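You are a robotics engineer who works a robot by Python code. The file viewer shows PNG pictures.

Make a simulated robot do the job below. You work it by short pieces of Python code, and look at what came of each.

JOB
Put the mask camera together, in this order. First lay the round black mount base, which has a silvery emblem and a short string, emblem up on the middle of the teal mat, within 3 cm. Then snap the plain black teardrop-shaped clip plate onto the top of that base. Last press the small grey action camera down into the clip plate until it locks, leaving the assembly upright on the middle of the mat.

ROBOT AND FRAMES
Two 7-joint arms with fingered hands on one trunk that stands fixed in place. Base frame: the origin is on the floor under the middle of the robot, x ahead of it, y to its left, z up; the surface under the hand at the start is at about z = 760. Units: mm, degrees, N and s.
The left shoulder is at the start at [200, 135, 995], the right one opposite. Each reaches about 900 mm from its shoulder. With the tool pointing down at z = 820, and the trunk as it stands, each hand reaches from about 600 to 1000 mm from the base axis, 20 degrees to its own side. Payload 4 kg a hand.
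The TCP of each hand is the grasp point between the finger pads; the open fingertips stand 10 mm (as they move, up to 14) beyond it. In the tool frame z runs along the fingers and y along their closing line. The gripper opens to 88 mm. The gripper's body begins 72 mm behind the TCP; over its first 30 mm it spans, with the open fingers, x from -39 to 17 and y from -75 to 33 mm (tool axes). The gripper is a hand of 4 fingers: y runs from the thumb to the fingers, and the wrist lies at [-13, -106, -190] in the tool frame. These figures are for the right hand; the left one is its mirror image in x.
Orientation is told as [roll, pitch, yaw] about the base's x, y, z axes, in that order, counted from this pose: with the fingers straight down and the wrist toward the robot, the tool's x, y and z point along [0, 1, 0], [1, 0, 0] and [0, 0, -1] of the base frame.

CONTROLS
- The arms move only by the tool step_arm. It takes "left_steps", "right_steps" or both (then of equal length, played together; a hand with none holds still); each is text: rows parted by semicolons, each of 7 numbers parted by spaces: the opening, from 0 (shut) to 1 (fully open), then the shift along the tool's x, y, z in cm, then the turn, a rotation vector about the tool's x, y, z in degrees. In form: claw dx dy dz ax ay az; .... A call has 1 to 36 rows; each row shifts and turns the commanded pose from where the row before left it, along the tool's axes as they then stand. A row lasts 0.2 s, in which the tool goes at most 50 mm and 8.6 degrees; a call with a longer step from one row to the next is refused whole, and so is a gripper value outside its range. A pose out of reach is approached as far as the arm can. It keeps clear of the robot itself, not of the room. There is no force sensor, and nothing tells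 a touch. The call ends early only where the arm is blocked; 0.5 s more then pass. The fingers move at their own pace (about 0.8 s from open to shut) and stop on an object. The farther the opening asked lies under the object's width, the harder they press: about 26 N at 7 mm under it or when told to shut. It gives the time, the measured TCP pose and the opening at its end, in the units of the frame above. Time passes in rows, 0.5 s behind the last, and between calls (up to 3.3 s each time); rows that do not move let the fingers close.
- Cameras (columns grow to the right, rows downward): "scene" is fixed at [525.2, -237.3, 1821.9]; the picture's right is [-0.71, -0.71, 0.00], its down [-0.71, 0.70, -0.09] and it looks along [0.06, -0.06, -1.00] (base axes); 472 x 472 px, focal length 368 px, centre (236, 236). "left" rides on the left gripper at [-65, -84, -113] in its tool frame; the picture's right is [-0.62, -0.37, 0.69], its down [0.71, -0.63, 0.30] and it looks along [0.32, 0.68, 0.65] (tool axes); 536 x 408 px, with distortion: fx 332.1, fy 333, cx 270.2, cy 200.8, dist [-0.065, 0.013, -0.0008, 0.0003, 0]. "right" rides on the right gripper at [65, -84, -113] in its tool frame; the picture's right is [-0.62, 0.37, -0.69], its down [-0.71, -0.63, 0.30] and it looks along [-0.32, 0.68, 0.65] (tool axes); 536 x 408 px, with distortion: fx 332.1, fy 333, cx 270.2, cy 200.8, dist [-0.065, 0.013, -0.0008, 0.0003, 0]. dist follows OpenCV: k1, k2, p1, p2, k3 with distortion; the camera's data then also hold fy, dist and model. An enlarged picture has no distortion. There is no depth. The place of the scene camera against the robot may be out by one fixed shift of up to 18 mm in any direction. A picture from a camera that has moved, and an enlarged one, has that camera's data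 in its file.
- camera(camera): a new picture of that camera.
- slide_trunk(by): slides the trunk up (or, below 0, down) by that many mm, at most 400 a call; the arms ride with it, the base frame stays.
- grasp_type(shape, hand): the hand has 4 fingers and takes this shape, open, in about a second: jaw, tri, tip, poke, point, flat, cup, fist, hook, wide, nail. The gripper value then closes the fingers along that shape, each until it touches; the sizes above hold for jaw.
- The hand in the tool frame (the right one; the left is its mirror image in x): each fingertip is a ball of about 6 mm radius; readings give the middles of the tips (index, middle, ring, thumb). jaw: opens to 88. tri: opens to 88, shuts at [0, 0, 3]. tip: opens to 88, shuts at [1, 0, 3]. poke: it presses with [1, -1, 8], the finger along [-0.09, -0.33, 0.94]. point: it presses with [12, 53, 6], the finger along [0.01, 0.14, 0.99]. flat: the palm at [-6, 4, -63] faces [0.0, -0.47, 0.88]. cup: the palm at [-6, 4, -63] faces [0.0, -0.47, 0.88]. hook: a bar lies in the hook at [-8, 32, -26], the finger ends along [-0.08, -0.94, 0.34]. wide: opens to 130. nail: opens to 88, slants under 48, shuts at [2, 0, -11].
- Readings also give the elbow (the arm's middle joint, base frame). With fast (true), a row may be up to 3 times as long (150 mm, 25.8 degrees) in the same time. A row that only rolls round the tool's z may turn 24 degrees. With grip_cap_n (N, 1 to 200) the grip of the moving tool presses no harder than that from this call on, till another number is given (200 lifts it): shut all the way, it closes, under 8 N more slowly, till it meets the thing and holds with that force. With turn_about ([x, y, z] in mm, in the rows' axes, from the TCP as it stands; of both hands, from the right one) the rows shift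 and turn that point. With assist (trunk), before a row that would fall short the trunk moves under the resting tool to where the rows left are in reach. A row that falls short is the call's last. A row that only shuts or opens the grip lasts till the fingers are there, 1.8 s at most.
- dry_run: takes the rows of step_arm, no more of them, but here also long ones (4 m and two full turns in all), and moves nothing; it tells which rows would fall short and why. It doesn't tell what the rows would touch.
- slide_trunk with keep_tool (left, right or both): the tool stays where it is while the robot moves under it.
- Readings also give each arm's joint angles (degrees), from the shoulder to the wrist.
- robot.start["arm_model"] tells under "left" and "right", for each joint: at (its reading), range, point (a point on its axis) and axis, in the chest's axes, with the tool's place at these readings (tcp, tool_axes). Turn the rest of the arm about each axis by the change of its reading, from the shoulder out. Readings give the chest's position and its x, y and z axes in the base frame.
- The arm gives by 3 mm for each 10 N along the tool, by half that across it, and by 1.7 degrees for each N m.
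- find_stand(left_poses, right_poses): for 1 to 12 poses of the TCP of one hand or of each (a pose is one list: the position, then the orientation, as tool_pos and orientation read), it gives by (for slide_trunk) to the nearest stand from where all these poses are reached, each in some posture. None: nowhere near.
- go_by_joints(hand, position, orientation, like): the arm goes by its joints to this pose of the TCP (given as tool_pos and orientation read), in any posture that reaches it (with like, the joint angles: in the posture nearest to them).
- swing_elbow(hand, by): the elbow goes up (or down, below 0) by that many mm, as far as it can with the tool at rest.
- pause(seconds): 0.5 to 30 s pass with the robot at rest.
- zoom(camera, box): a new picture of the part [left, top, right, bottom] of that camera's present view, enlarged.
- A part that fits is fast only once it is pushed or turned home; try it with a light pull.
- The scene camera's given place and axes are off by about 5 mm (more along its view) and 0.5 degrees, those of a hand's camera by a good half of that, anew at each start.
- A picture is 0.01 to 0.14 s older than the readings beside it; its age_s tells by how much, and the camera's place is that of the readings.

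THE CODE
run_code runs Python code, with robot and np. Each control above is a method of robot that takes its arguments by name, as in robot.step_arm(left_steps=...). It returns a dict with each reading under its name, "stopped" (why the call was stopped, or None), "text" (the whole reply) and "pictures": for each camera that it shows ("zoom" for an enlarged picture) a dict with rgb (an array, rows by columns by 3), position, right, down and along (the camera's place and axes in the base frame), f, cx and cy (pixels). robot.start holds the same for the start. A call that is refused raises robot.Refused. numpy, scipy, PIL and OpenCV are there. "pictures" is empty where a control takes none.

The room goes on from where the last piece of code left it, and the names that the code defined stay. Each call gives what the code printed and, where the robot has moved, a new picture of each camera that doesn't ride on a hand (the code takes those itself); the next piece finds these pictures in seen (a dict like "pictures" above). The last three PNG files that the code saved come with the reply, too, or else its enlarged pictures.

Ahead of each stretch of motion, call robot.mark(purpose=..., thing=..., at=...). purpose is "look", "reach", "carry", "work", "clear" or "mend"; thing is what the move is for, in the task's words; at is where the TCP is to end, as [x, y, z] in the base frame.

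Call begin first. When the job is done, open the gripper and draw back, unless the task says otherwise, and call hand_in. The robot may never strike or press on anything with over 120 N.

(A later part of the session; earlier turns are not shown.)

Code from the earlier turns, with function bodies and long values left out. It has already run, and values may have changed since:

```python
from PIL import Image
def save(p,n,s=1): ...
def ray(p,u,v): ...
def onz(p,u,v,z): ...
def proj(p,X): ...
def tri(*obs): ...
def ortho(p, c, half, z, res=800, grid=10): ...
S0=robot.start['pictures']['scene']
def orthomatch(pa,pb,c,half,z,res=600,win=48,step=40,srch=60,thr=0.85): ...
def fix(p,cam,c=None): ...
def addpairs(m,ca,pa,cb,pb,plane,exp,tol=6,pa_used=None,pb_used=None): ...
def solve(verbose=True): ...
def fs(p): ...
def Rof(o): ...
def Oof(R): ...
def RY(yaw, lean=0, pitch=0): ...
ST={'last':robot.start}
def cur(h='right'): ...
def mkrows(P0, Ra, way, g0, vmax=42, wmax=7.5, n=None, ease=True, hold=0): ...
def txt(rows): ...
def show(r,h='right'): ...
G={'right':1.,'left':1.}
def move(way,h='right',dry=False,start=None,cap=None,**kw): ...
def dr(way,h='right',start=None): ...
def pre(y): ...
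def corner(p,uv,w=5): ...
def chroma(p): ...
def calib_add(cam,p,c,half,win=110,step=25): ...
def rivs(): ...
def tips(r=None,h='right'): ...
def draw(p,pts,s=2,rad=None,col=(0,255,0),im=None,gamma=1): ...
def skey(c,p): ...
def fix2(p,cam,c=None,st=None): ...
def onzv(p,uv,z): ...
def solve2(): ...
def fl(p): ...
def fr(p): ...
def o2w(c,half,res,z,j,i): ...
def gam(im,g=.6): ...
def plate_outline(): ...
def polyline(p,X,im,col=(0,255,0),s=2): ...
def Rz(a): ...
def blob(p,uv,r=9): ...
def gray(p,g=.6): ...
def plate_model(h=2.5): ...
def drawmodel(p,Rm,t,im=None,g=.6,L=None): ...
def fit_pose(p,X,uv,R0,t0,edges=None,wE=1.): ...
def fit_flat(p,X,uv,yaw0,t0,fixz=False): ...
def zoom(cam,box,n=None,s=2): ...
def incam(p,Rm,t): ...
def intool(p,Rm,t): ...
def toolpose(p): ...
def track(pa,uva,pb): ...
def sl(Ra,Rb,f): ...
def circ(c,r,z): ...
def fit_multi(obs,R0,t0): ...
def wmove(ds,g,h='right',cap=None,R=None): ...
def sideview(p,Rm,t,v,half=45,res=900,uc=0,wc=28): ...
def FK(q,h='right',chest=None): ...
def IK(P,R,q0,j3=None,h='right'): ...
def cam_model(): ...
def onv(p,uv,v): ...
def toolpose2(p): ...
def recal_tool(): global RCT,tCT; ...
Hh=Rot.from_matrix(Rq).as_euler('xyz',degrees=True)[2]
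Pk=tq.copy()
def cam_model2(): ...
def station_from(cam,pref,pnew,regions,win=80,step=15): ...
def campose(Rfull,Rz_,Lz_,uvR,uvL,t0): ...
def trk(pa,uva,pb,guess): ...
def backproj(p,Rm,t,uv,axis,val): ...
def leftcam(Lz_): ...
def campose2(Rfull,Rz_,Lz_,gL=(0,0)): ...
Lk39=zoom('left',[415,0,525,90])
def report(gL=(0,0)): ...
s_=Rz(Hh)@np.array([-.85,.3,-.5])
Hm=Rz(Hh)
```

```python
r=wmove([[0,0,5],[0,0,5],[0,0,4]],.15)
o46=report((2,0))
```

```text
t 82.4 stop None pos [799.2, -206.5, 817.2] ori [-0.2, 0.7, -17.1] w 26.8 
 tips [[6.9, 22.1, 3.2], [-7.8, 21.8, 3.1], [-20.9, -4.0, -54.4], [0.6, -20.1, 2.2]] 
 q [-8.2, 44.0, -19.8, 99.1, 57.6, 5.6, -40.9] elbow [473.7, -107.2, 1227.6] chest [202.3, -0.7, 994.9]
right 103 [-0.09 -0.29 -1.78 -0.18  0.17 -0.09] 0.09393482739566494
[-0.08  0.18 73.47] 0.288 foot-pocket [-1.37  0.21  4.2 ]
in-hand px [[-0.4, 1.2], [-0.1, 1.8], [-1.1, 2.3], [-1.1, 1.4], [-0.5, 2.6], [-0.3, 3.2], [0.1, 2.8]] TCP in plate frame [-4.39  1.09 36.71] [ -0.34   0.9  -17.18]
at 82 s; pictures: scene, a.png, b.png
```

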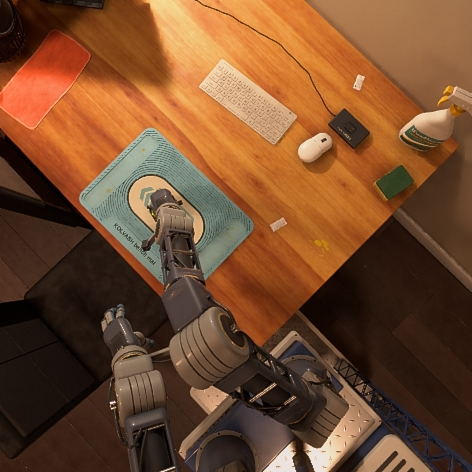

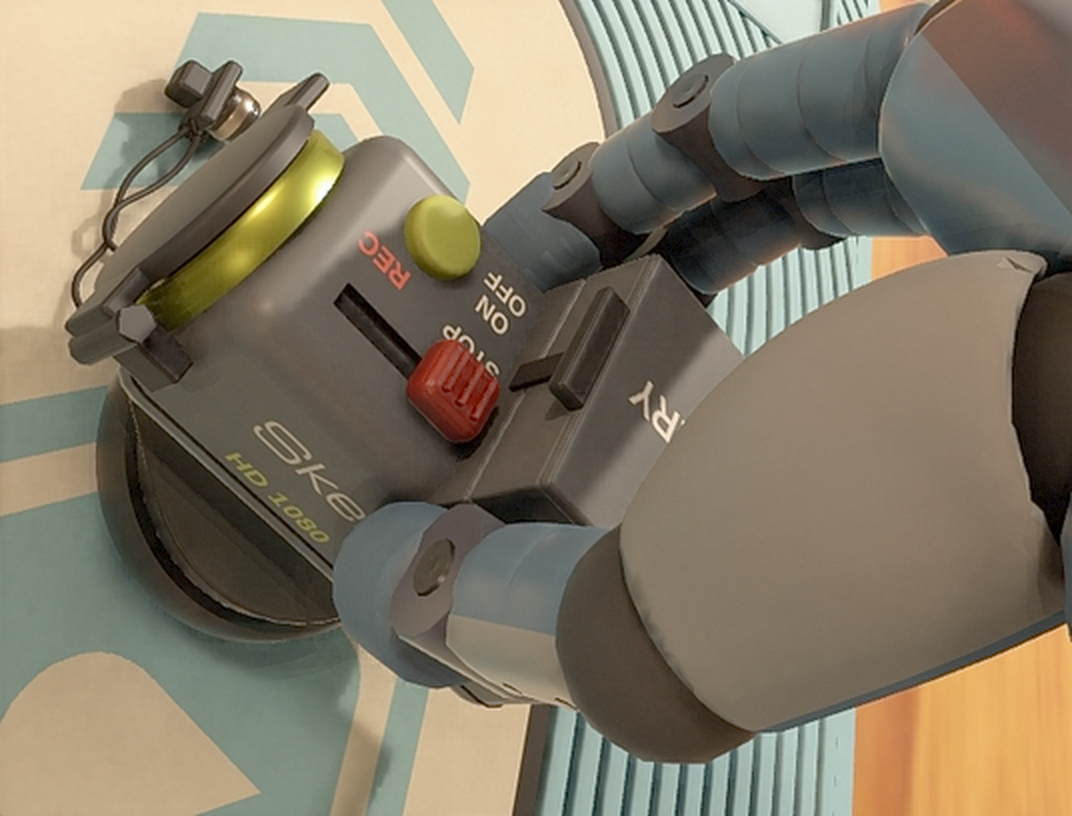

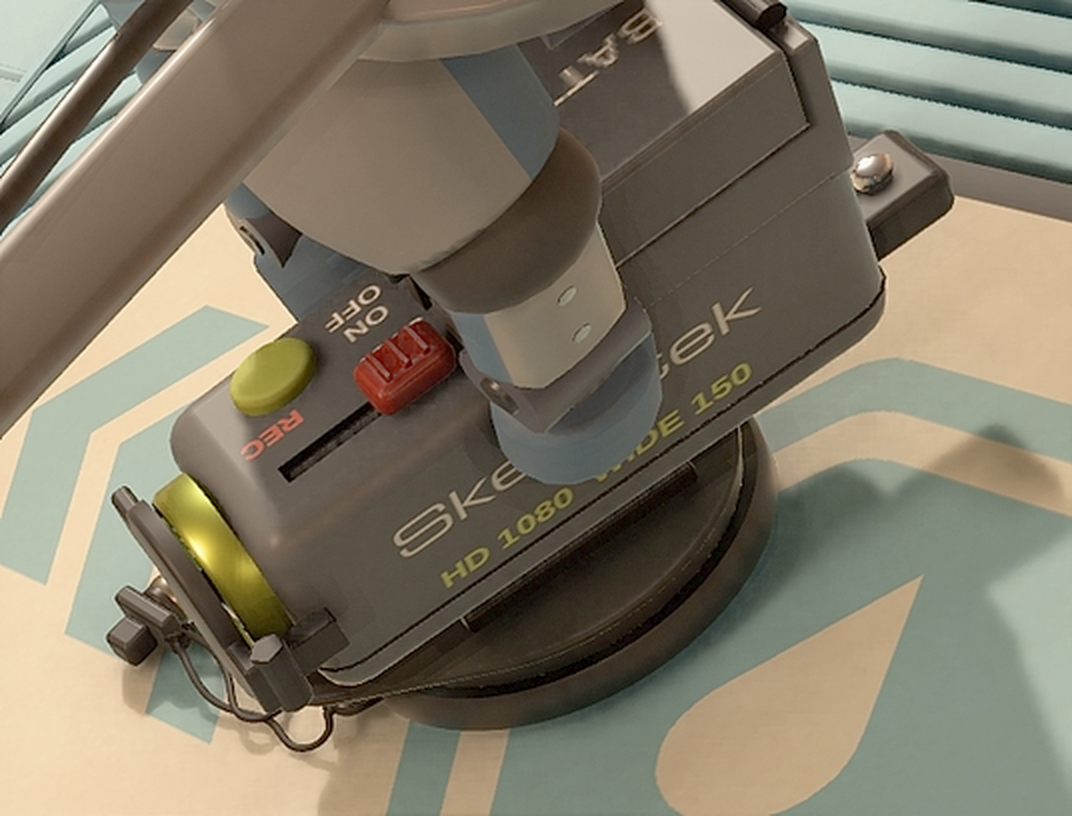

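```python
def baseshift(Lz_):
    q=leftcam(Lz_); uv0=np.array([(457,630),(683,478),(700,560),(560,668),(735,470),(420,712)])/2
    # rails' ends from the free hover picture 39
    q0=leftcam(Lk39); uv1=trk(Lk39,uv0[:2],Lz_,(6,0)); d=onzv(q,uv1,Pk[2]+1)-onzv(q0,uv0[:2],Pk[2]+1)
    return d@Rz(Hh)
print(baseshift(o46[2]).round(2))
Hm=Rz(Hh)
r=wmove([Hm@[.7,0,-.8],[0,0,-2.5],[0,0,-2.7]],.15)
o47=report((5,10))
```

```text
[[-0.85  1.26  0.  ]
 [-1.11  0.08  0.  ]]
t 83.3 stop None pos [797.6, -204.7, 813.1] ori [-0.2, 0.7, -17.1] w 26.8 
 tips [[6.9, 22.1, 3.2], [-7.8, 21.8, 3.1], [-20.9, -4.0, -54.4], [0.6, -20.1, 2.2]] 
 q [-7.0, 44.2, -18.2, 99.4, 57.7, 4.3, -41.5] elbow [477.5, -112.3, 1228.2] chest [202.2, -0.7, 995.1]
right 101 [-0.34 -0.49  0.3  -0.15  0.08 -0.02] 0.07375708964431635
[-0.1   0.26 73.09] 0.166 foot-pocket [-1.51  0.67  1.3 ]
in-hand px [[-0.5, 1.2], [-0.8, 1.5], [-1.3, 1.2], [-0.8, 0.8], [-1.7, 0.9], [-1.6, 0.8], [-0.7, 1.7]] TCP in plate frame [-4.65  1.76 34.35] [ -0.36   0.96 -17.18]
at 83 s; pictures: scene, a.png, b.png
```

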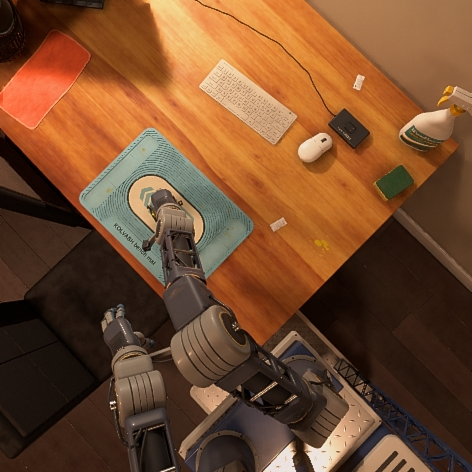

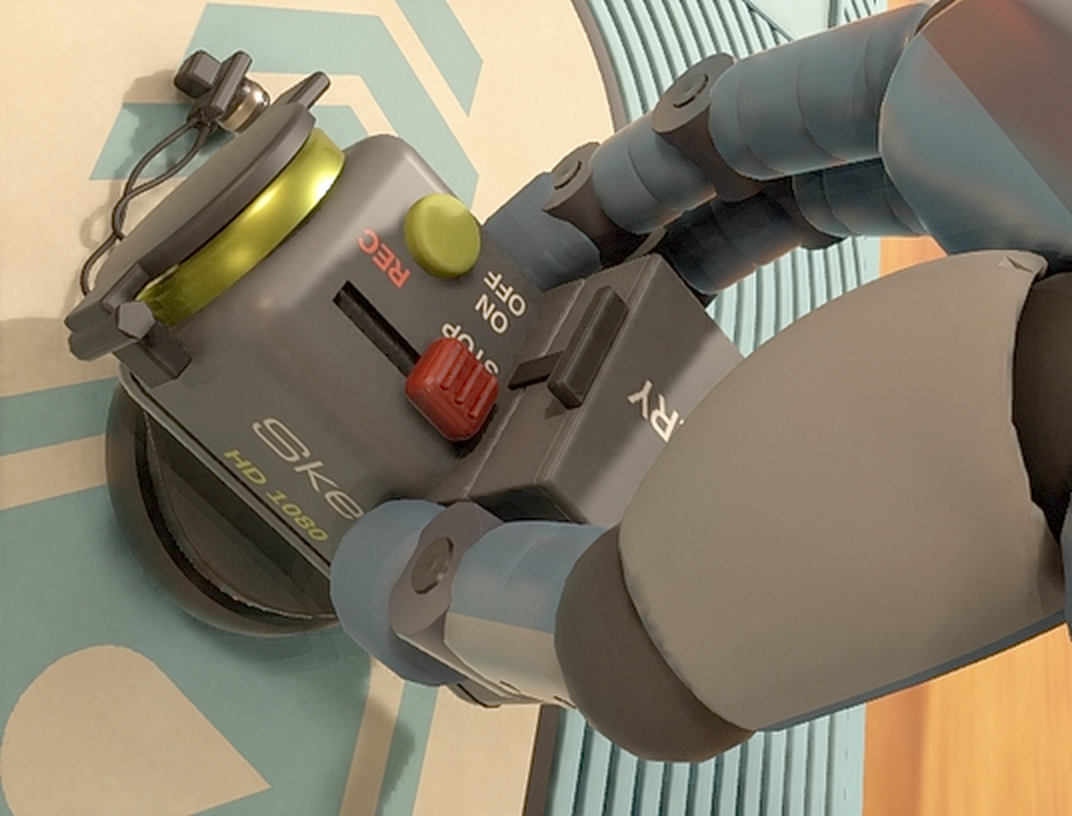

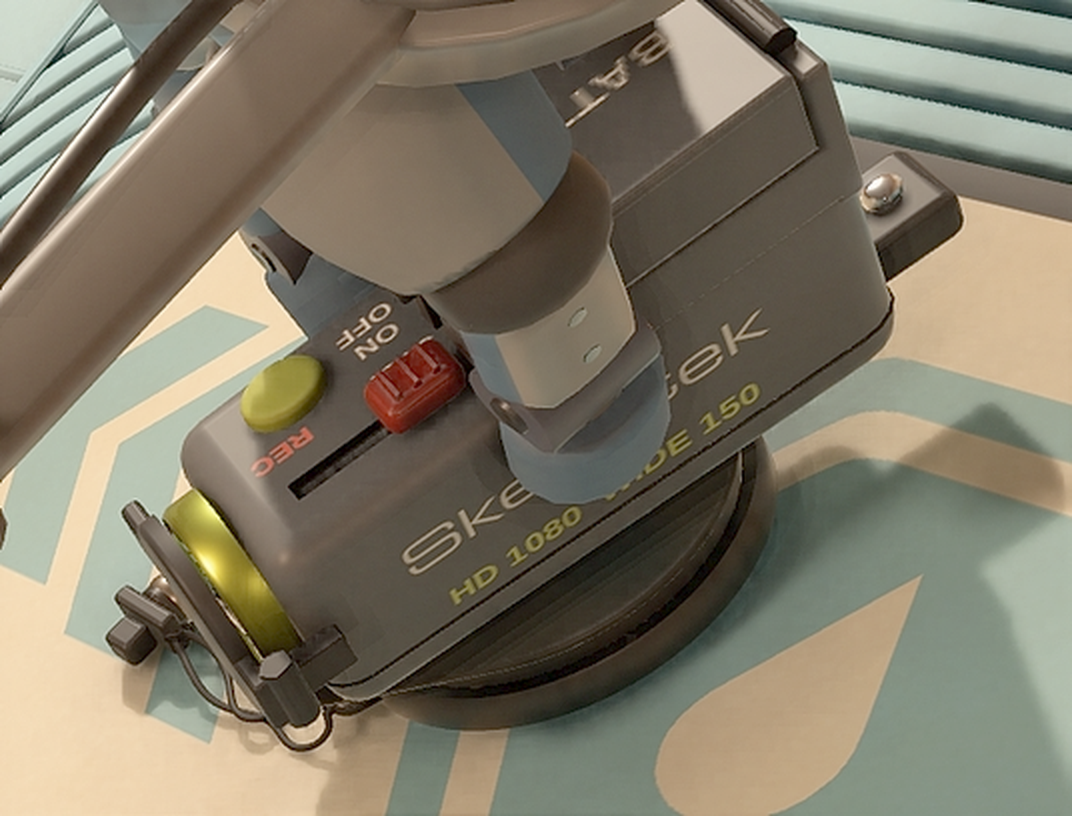

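```python
r=wmove([[0,0,-4],[0,0,-4],[0,0,-3],[0,0,-2.5]],.15)
o48=report((7,11))
```

```text
t 84.3 stop None pos [800.6, -205.3, 811.0] ori [-0.1, 0.1, -17.1] w 27.1 
 tips [[7.1, 20.5, 3.2], [-7.7, 20.3, 1.6], [-20.9, -4.0, -54.4], [1.1, -21.3, 1.8]] 
 q [-5.2, 44.3, -15.6, 99.4, 57.5, 2.5, -42.2] elbow [477.3, -121.8, 1230.2] chest [200.9, -0.3, 994.5]
right 102 [-1.24 -0.12  1.16 -0.24  0.06 -0.04] 0.08585894584917708
[-0.67 -0.   72.39] 0.543 foot-pocket [-0.09 -0.57  0.23]
in-hand px [[1.0, 0.9], [3.8, 1.9], [1.3, -0.8], [2.3, -1.2], [-0.2, 0.3], [0.1, 0.9], [0.2, 1.8]] TCP in plate frame [-3.56  0.23 31.65] [ -0.32   0.33 -17.15]
at 84 s; pictures: scene, a.png, b.png
```

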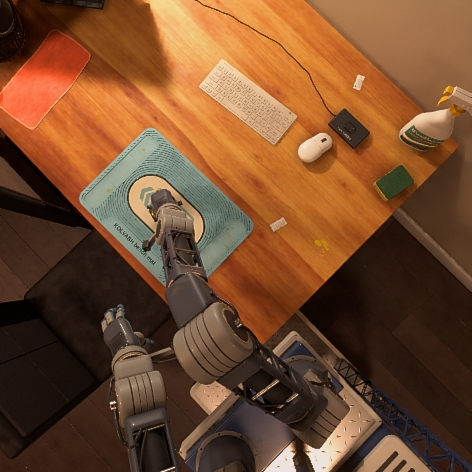

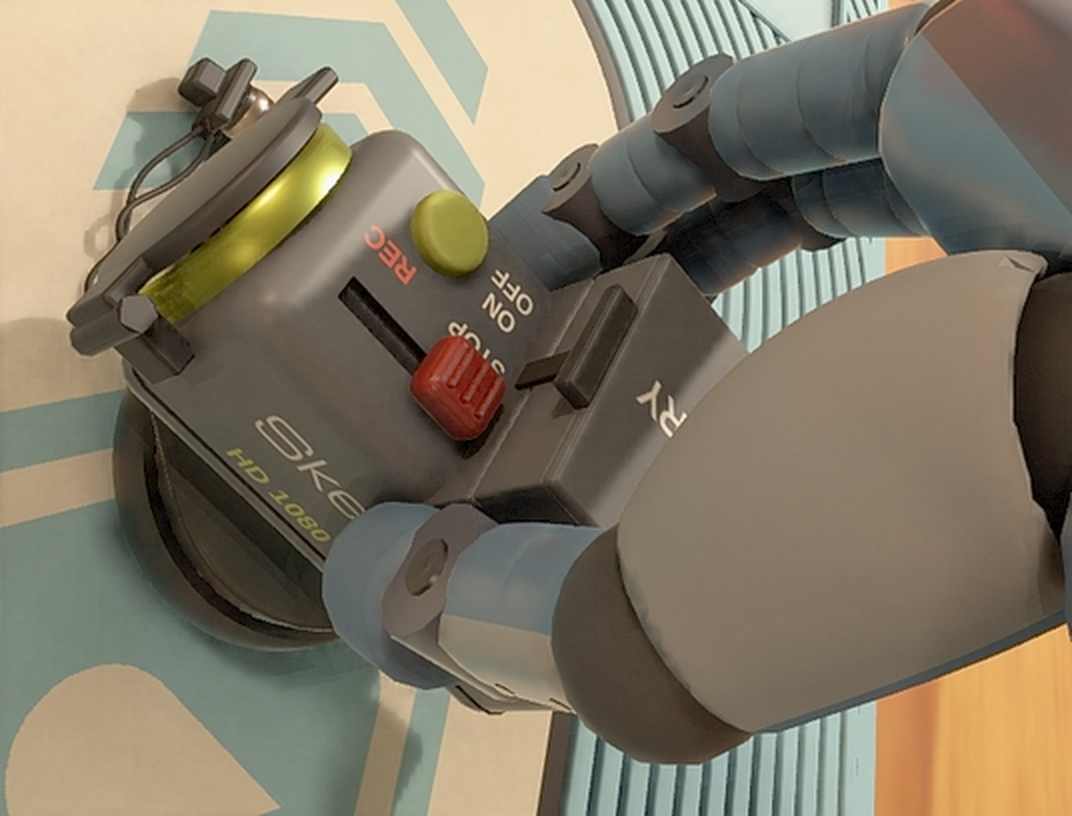

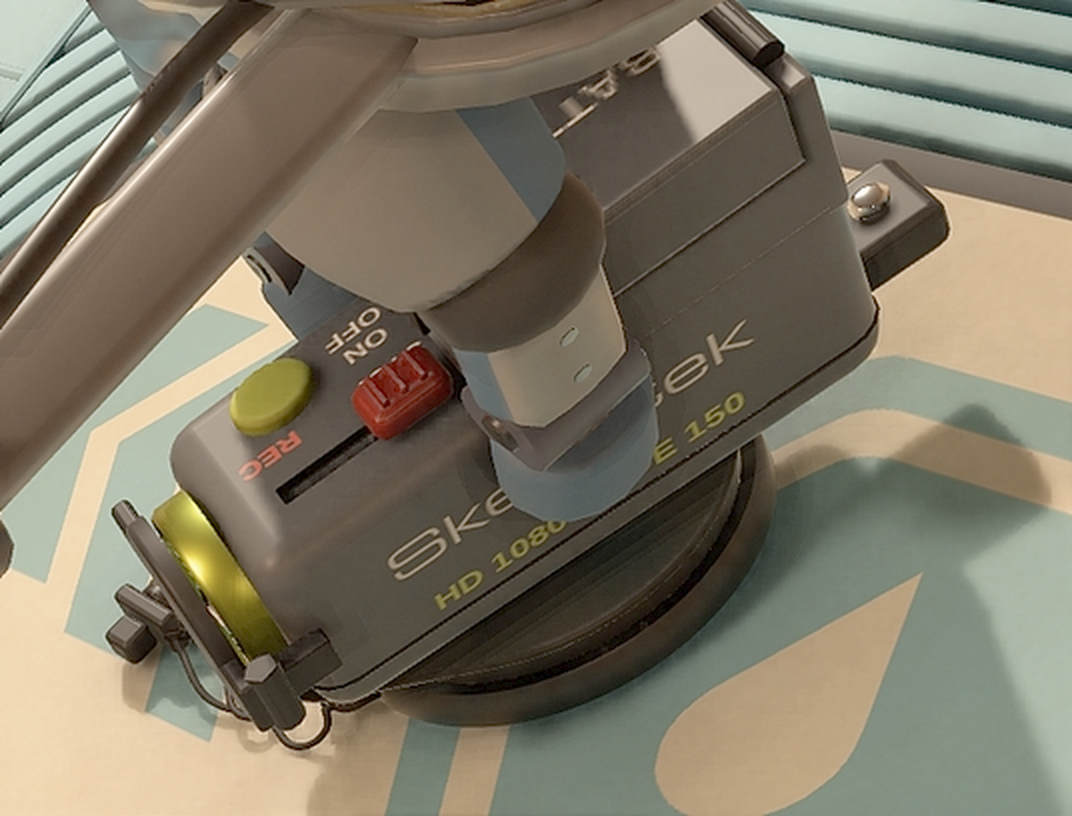

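```python
r=wmove([[0,0,7],[0,0,7],[0,0,4],[0,0,2]],.15)
o49=report((0,4))
```

```text
t 85.4 stop None pos [798.2, -205.0, 818.6] ori [-0.1, 0.8, -17.1] w 26.9 
 tips [[6.1, 22.4, 2.6], [-7.6, 20.7, 2.8], [-20.9, -4.0, -54.4], [1.1, -21.3, 1.8]] 
 q [-8.1, 43.8, -19.6, 99.4, 57.2, 5.3, -40.6] elbow [473.9, -107.6, 1232.8] chest [201.3, -0.6, 995.1]
right 101 [-0.42 -1.29 -0.99 -0.25  0.13 -0.14] 0.054982225740709635
[ 0.35 -0.18 72.18] 0.109 foot-pocket [-0.25  1.2   5.1 ]
in-hand px [[-0.7, 1.6], [-1.6, 1.4], [-2.0, -1.0], [-1.1, 0.2], [-3.4, -0.6], [-2.9, -0.1], [-3.1, 1.0]] TCP in plate frame [-4.02  1.74 38.25] [ -0.46   0.87 -17.15]
at 85 s; pictures: scene, a.png, b.png
```

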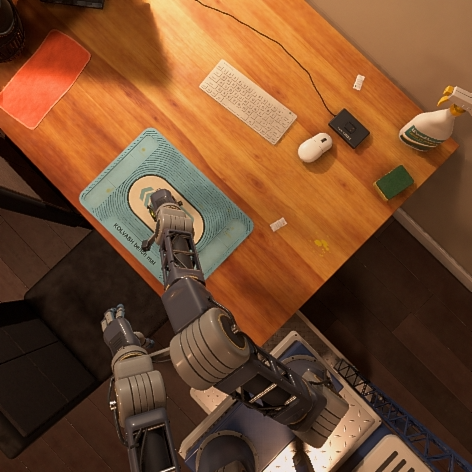

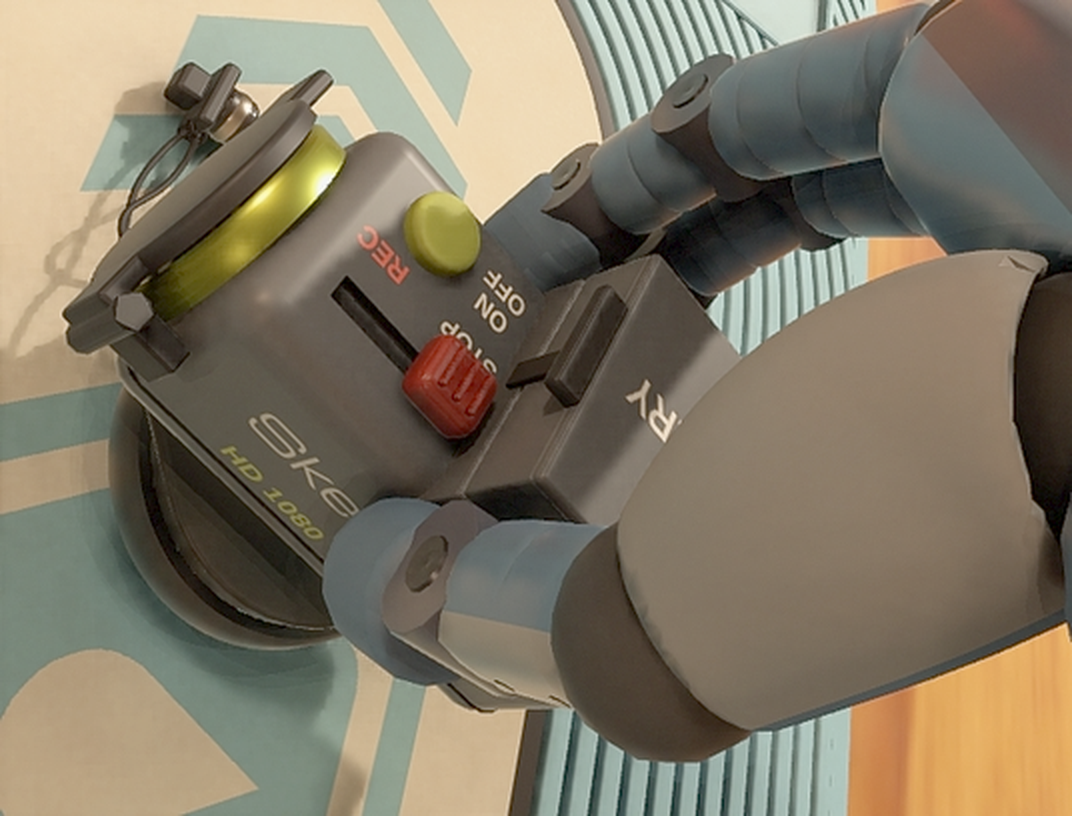

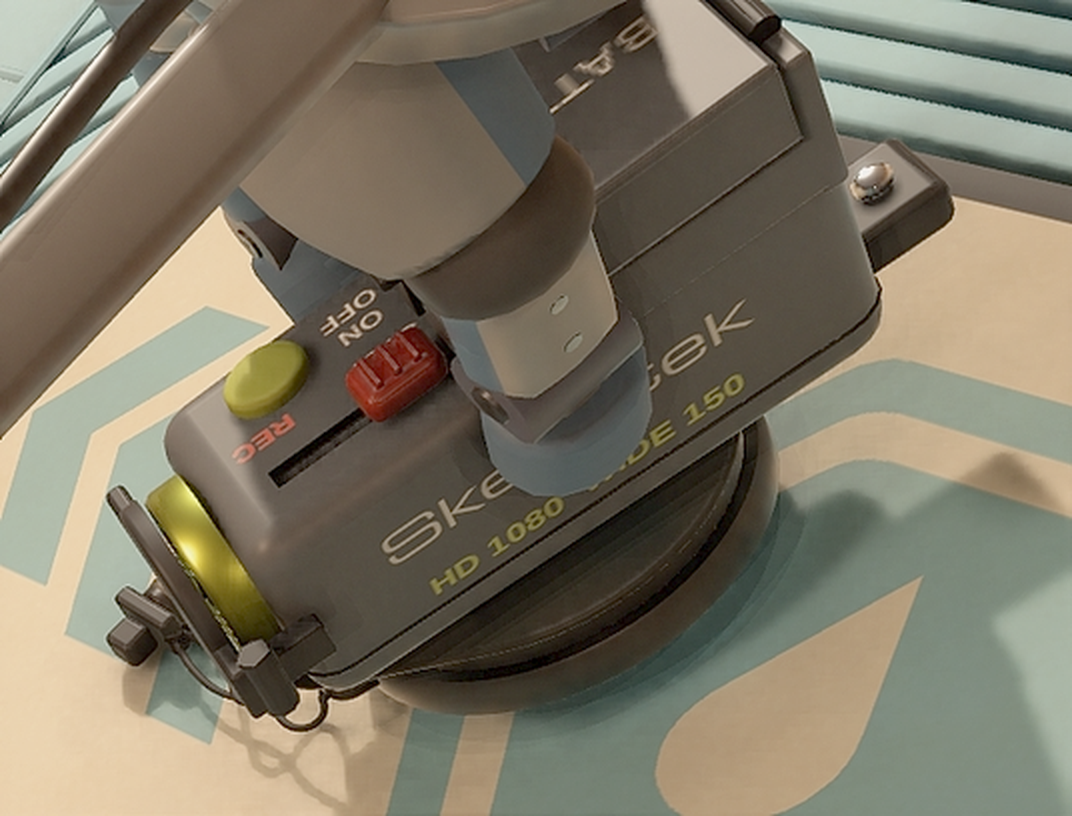

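```python
robot.mark(purpose='carry',thing='mask camera assembly',at=[798,-205,813])
r=wmove([[0,0,-3.5],[0,0,-3]],.15)
robot.mark(purpose='clear',thing='mask camera assembly',at=[720,-330,930])
r=robot.step_arm(right_steps='0.7 0 0 0 0 0 0',grip_cap_n=200); ST['last']=r; G['right']=.7; show(r)
Rf=robot.camera(camera='right')['pictures']['right']; save(Rf,'r.png',2)
P,R=cur()
wout=[(P+[0,0,45],R,.8),(P+[-15,-25,85],R,1.),(np.array([720,-330,930.]),RY(-25),1.)]
move(wout,dry=True,vmax=30)
```

```text
t 86.1 stop None pos [798.4, -204.0, 812.5] ori [-0.1, 0.8, -17.1] w 26.9 
 tips [[6.1, 22.4, 2.6], [-7.6, 20.7, 2.8], [-20.9, -4.0, -54.4], [1.1, -21.3, 1.8]] 
 q [-7.2, 44.2, -18.3, 99.3, 57.2, 4.4, -40.9] elbow [475.2, -110.7, 1227.6] chest [201.3, -0.6, 995.2]
t 87.5 stop None pos [798.4, -204.1, 812.3] ori [-0.1, 0.8, -17.1] w 61.8 
 tips [[7.0, 36.6, 4.2], [-6.7, 37.4, 3.5], [-20.5, -6.4, -47.7], [-0.2, -37.8, 1.8]] 
 q [-7.2, 44.2, -18.3, 99.3, 57.2, 4.4, -40.9] elbow [475.2, -110.7, 1227.6] chest [201.3, -0.6, 995.1]
10 rows: every row is in reach
right fingertips at the last pose, as now bent (base frame): [[757.0, -340.0, 926.0], [751.0, -352.0, 927.0], [706.0, -347.0, 977.0], [686.0, -314.0, 928.0]]
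at 88 s; pictures: scene, r.png
```

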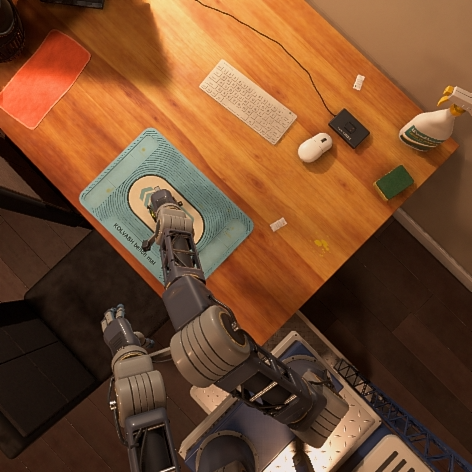

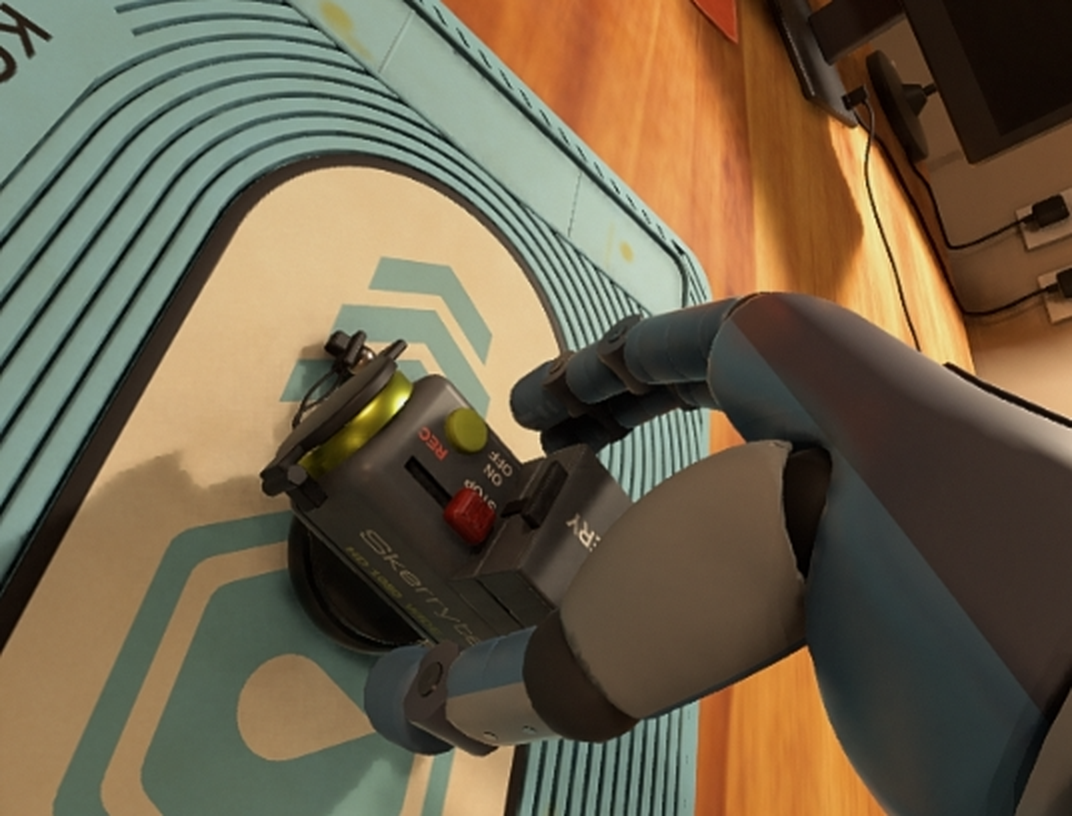

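```python
r=move(wout,vmax=30)
Sf=zoom('scene',[135,180,195,240]); draw(Sf,[],gamma=.8).save('a.png')
Lf=zoom('left',[410,0,530,95]); draw(Lf,[],gamma=.7).save('b.png')
Sfull=robot.camera(camera='scene')['pictures']['scene']
d=np.abs(Sfull['rgb'].astype(int)-S0['rgb'].astype(int)).max(2); Image.fromarray(np.clip(d*3,0,255).astype(np.uint8)).resize((944,944)).save('c.png')
```

```text
10 rows
t 90.5 stop None pos [720.9, -329.5, 929.7] ori [-0.4, 0.2, -25.0] w 87.7 
 tips [[7.2, 48.9, 2.2], [-7.2, 50.3, 2.8], [-20.5, -6.4, -47.7], [0.6, -51.0, 1.6]] 
 q [-7.2, 29.3, -36.8, 106.9, 53.7, 17.4, -42.8] elbow [404.2, -132.5, 1295.5] chest [201.2, -0.7, 995.4]
at 91 s; pictures: scene, a.png, b.png, c.png
```

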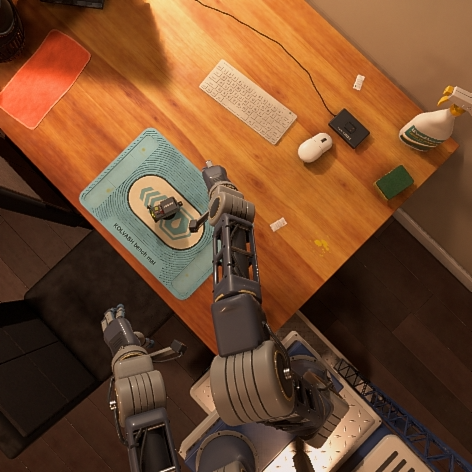

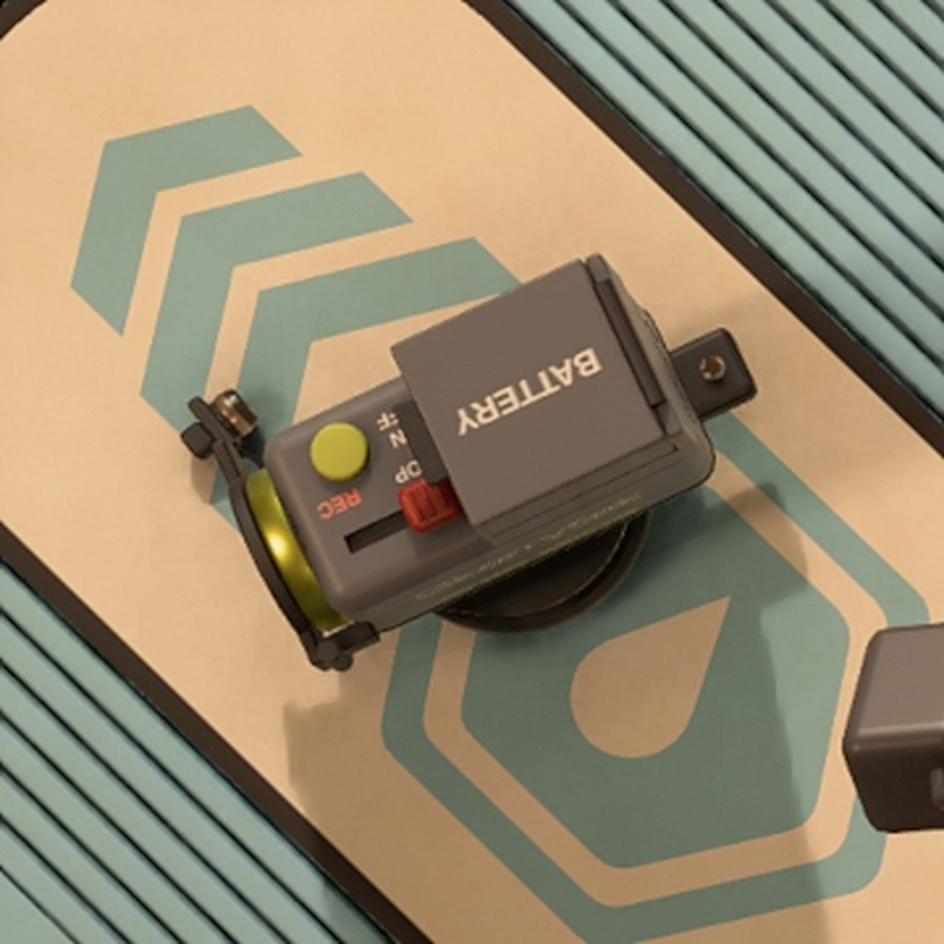

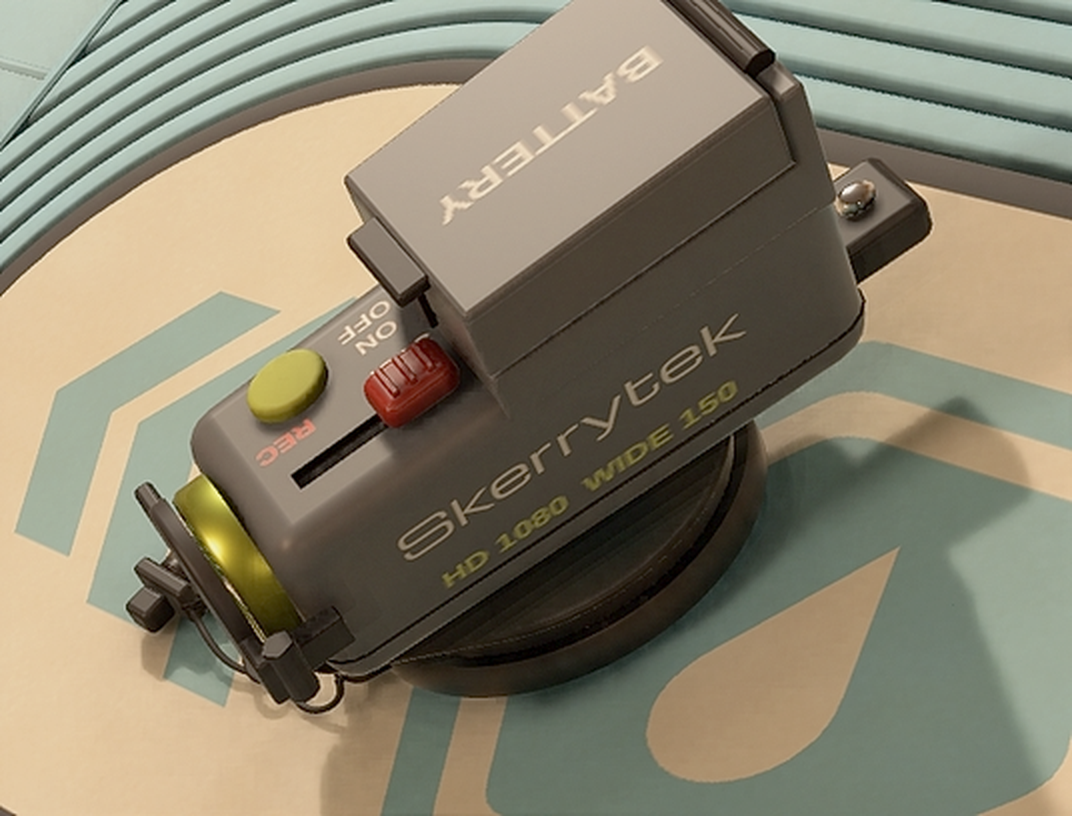

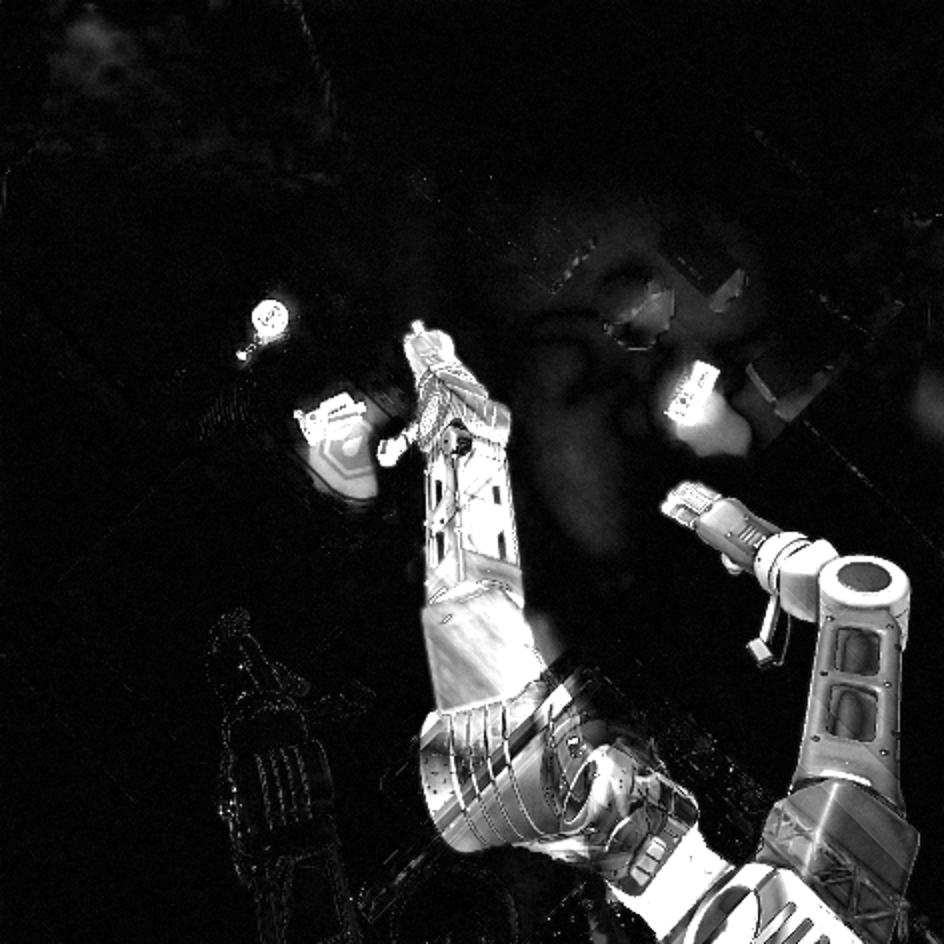

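Request:
hand_in()

```text
Handed in.
```

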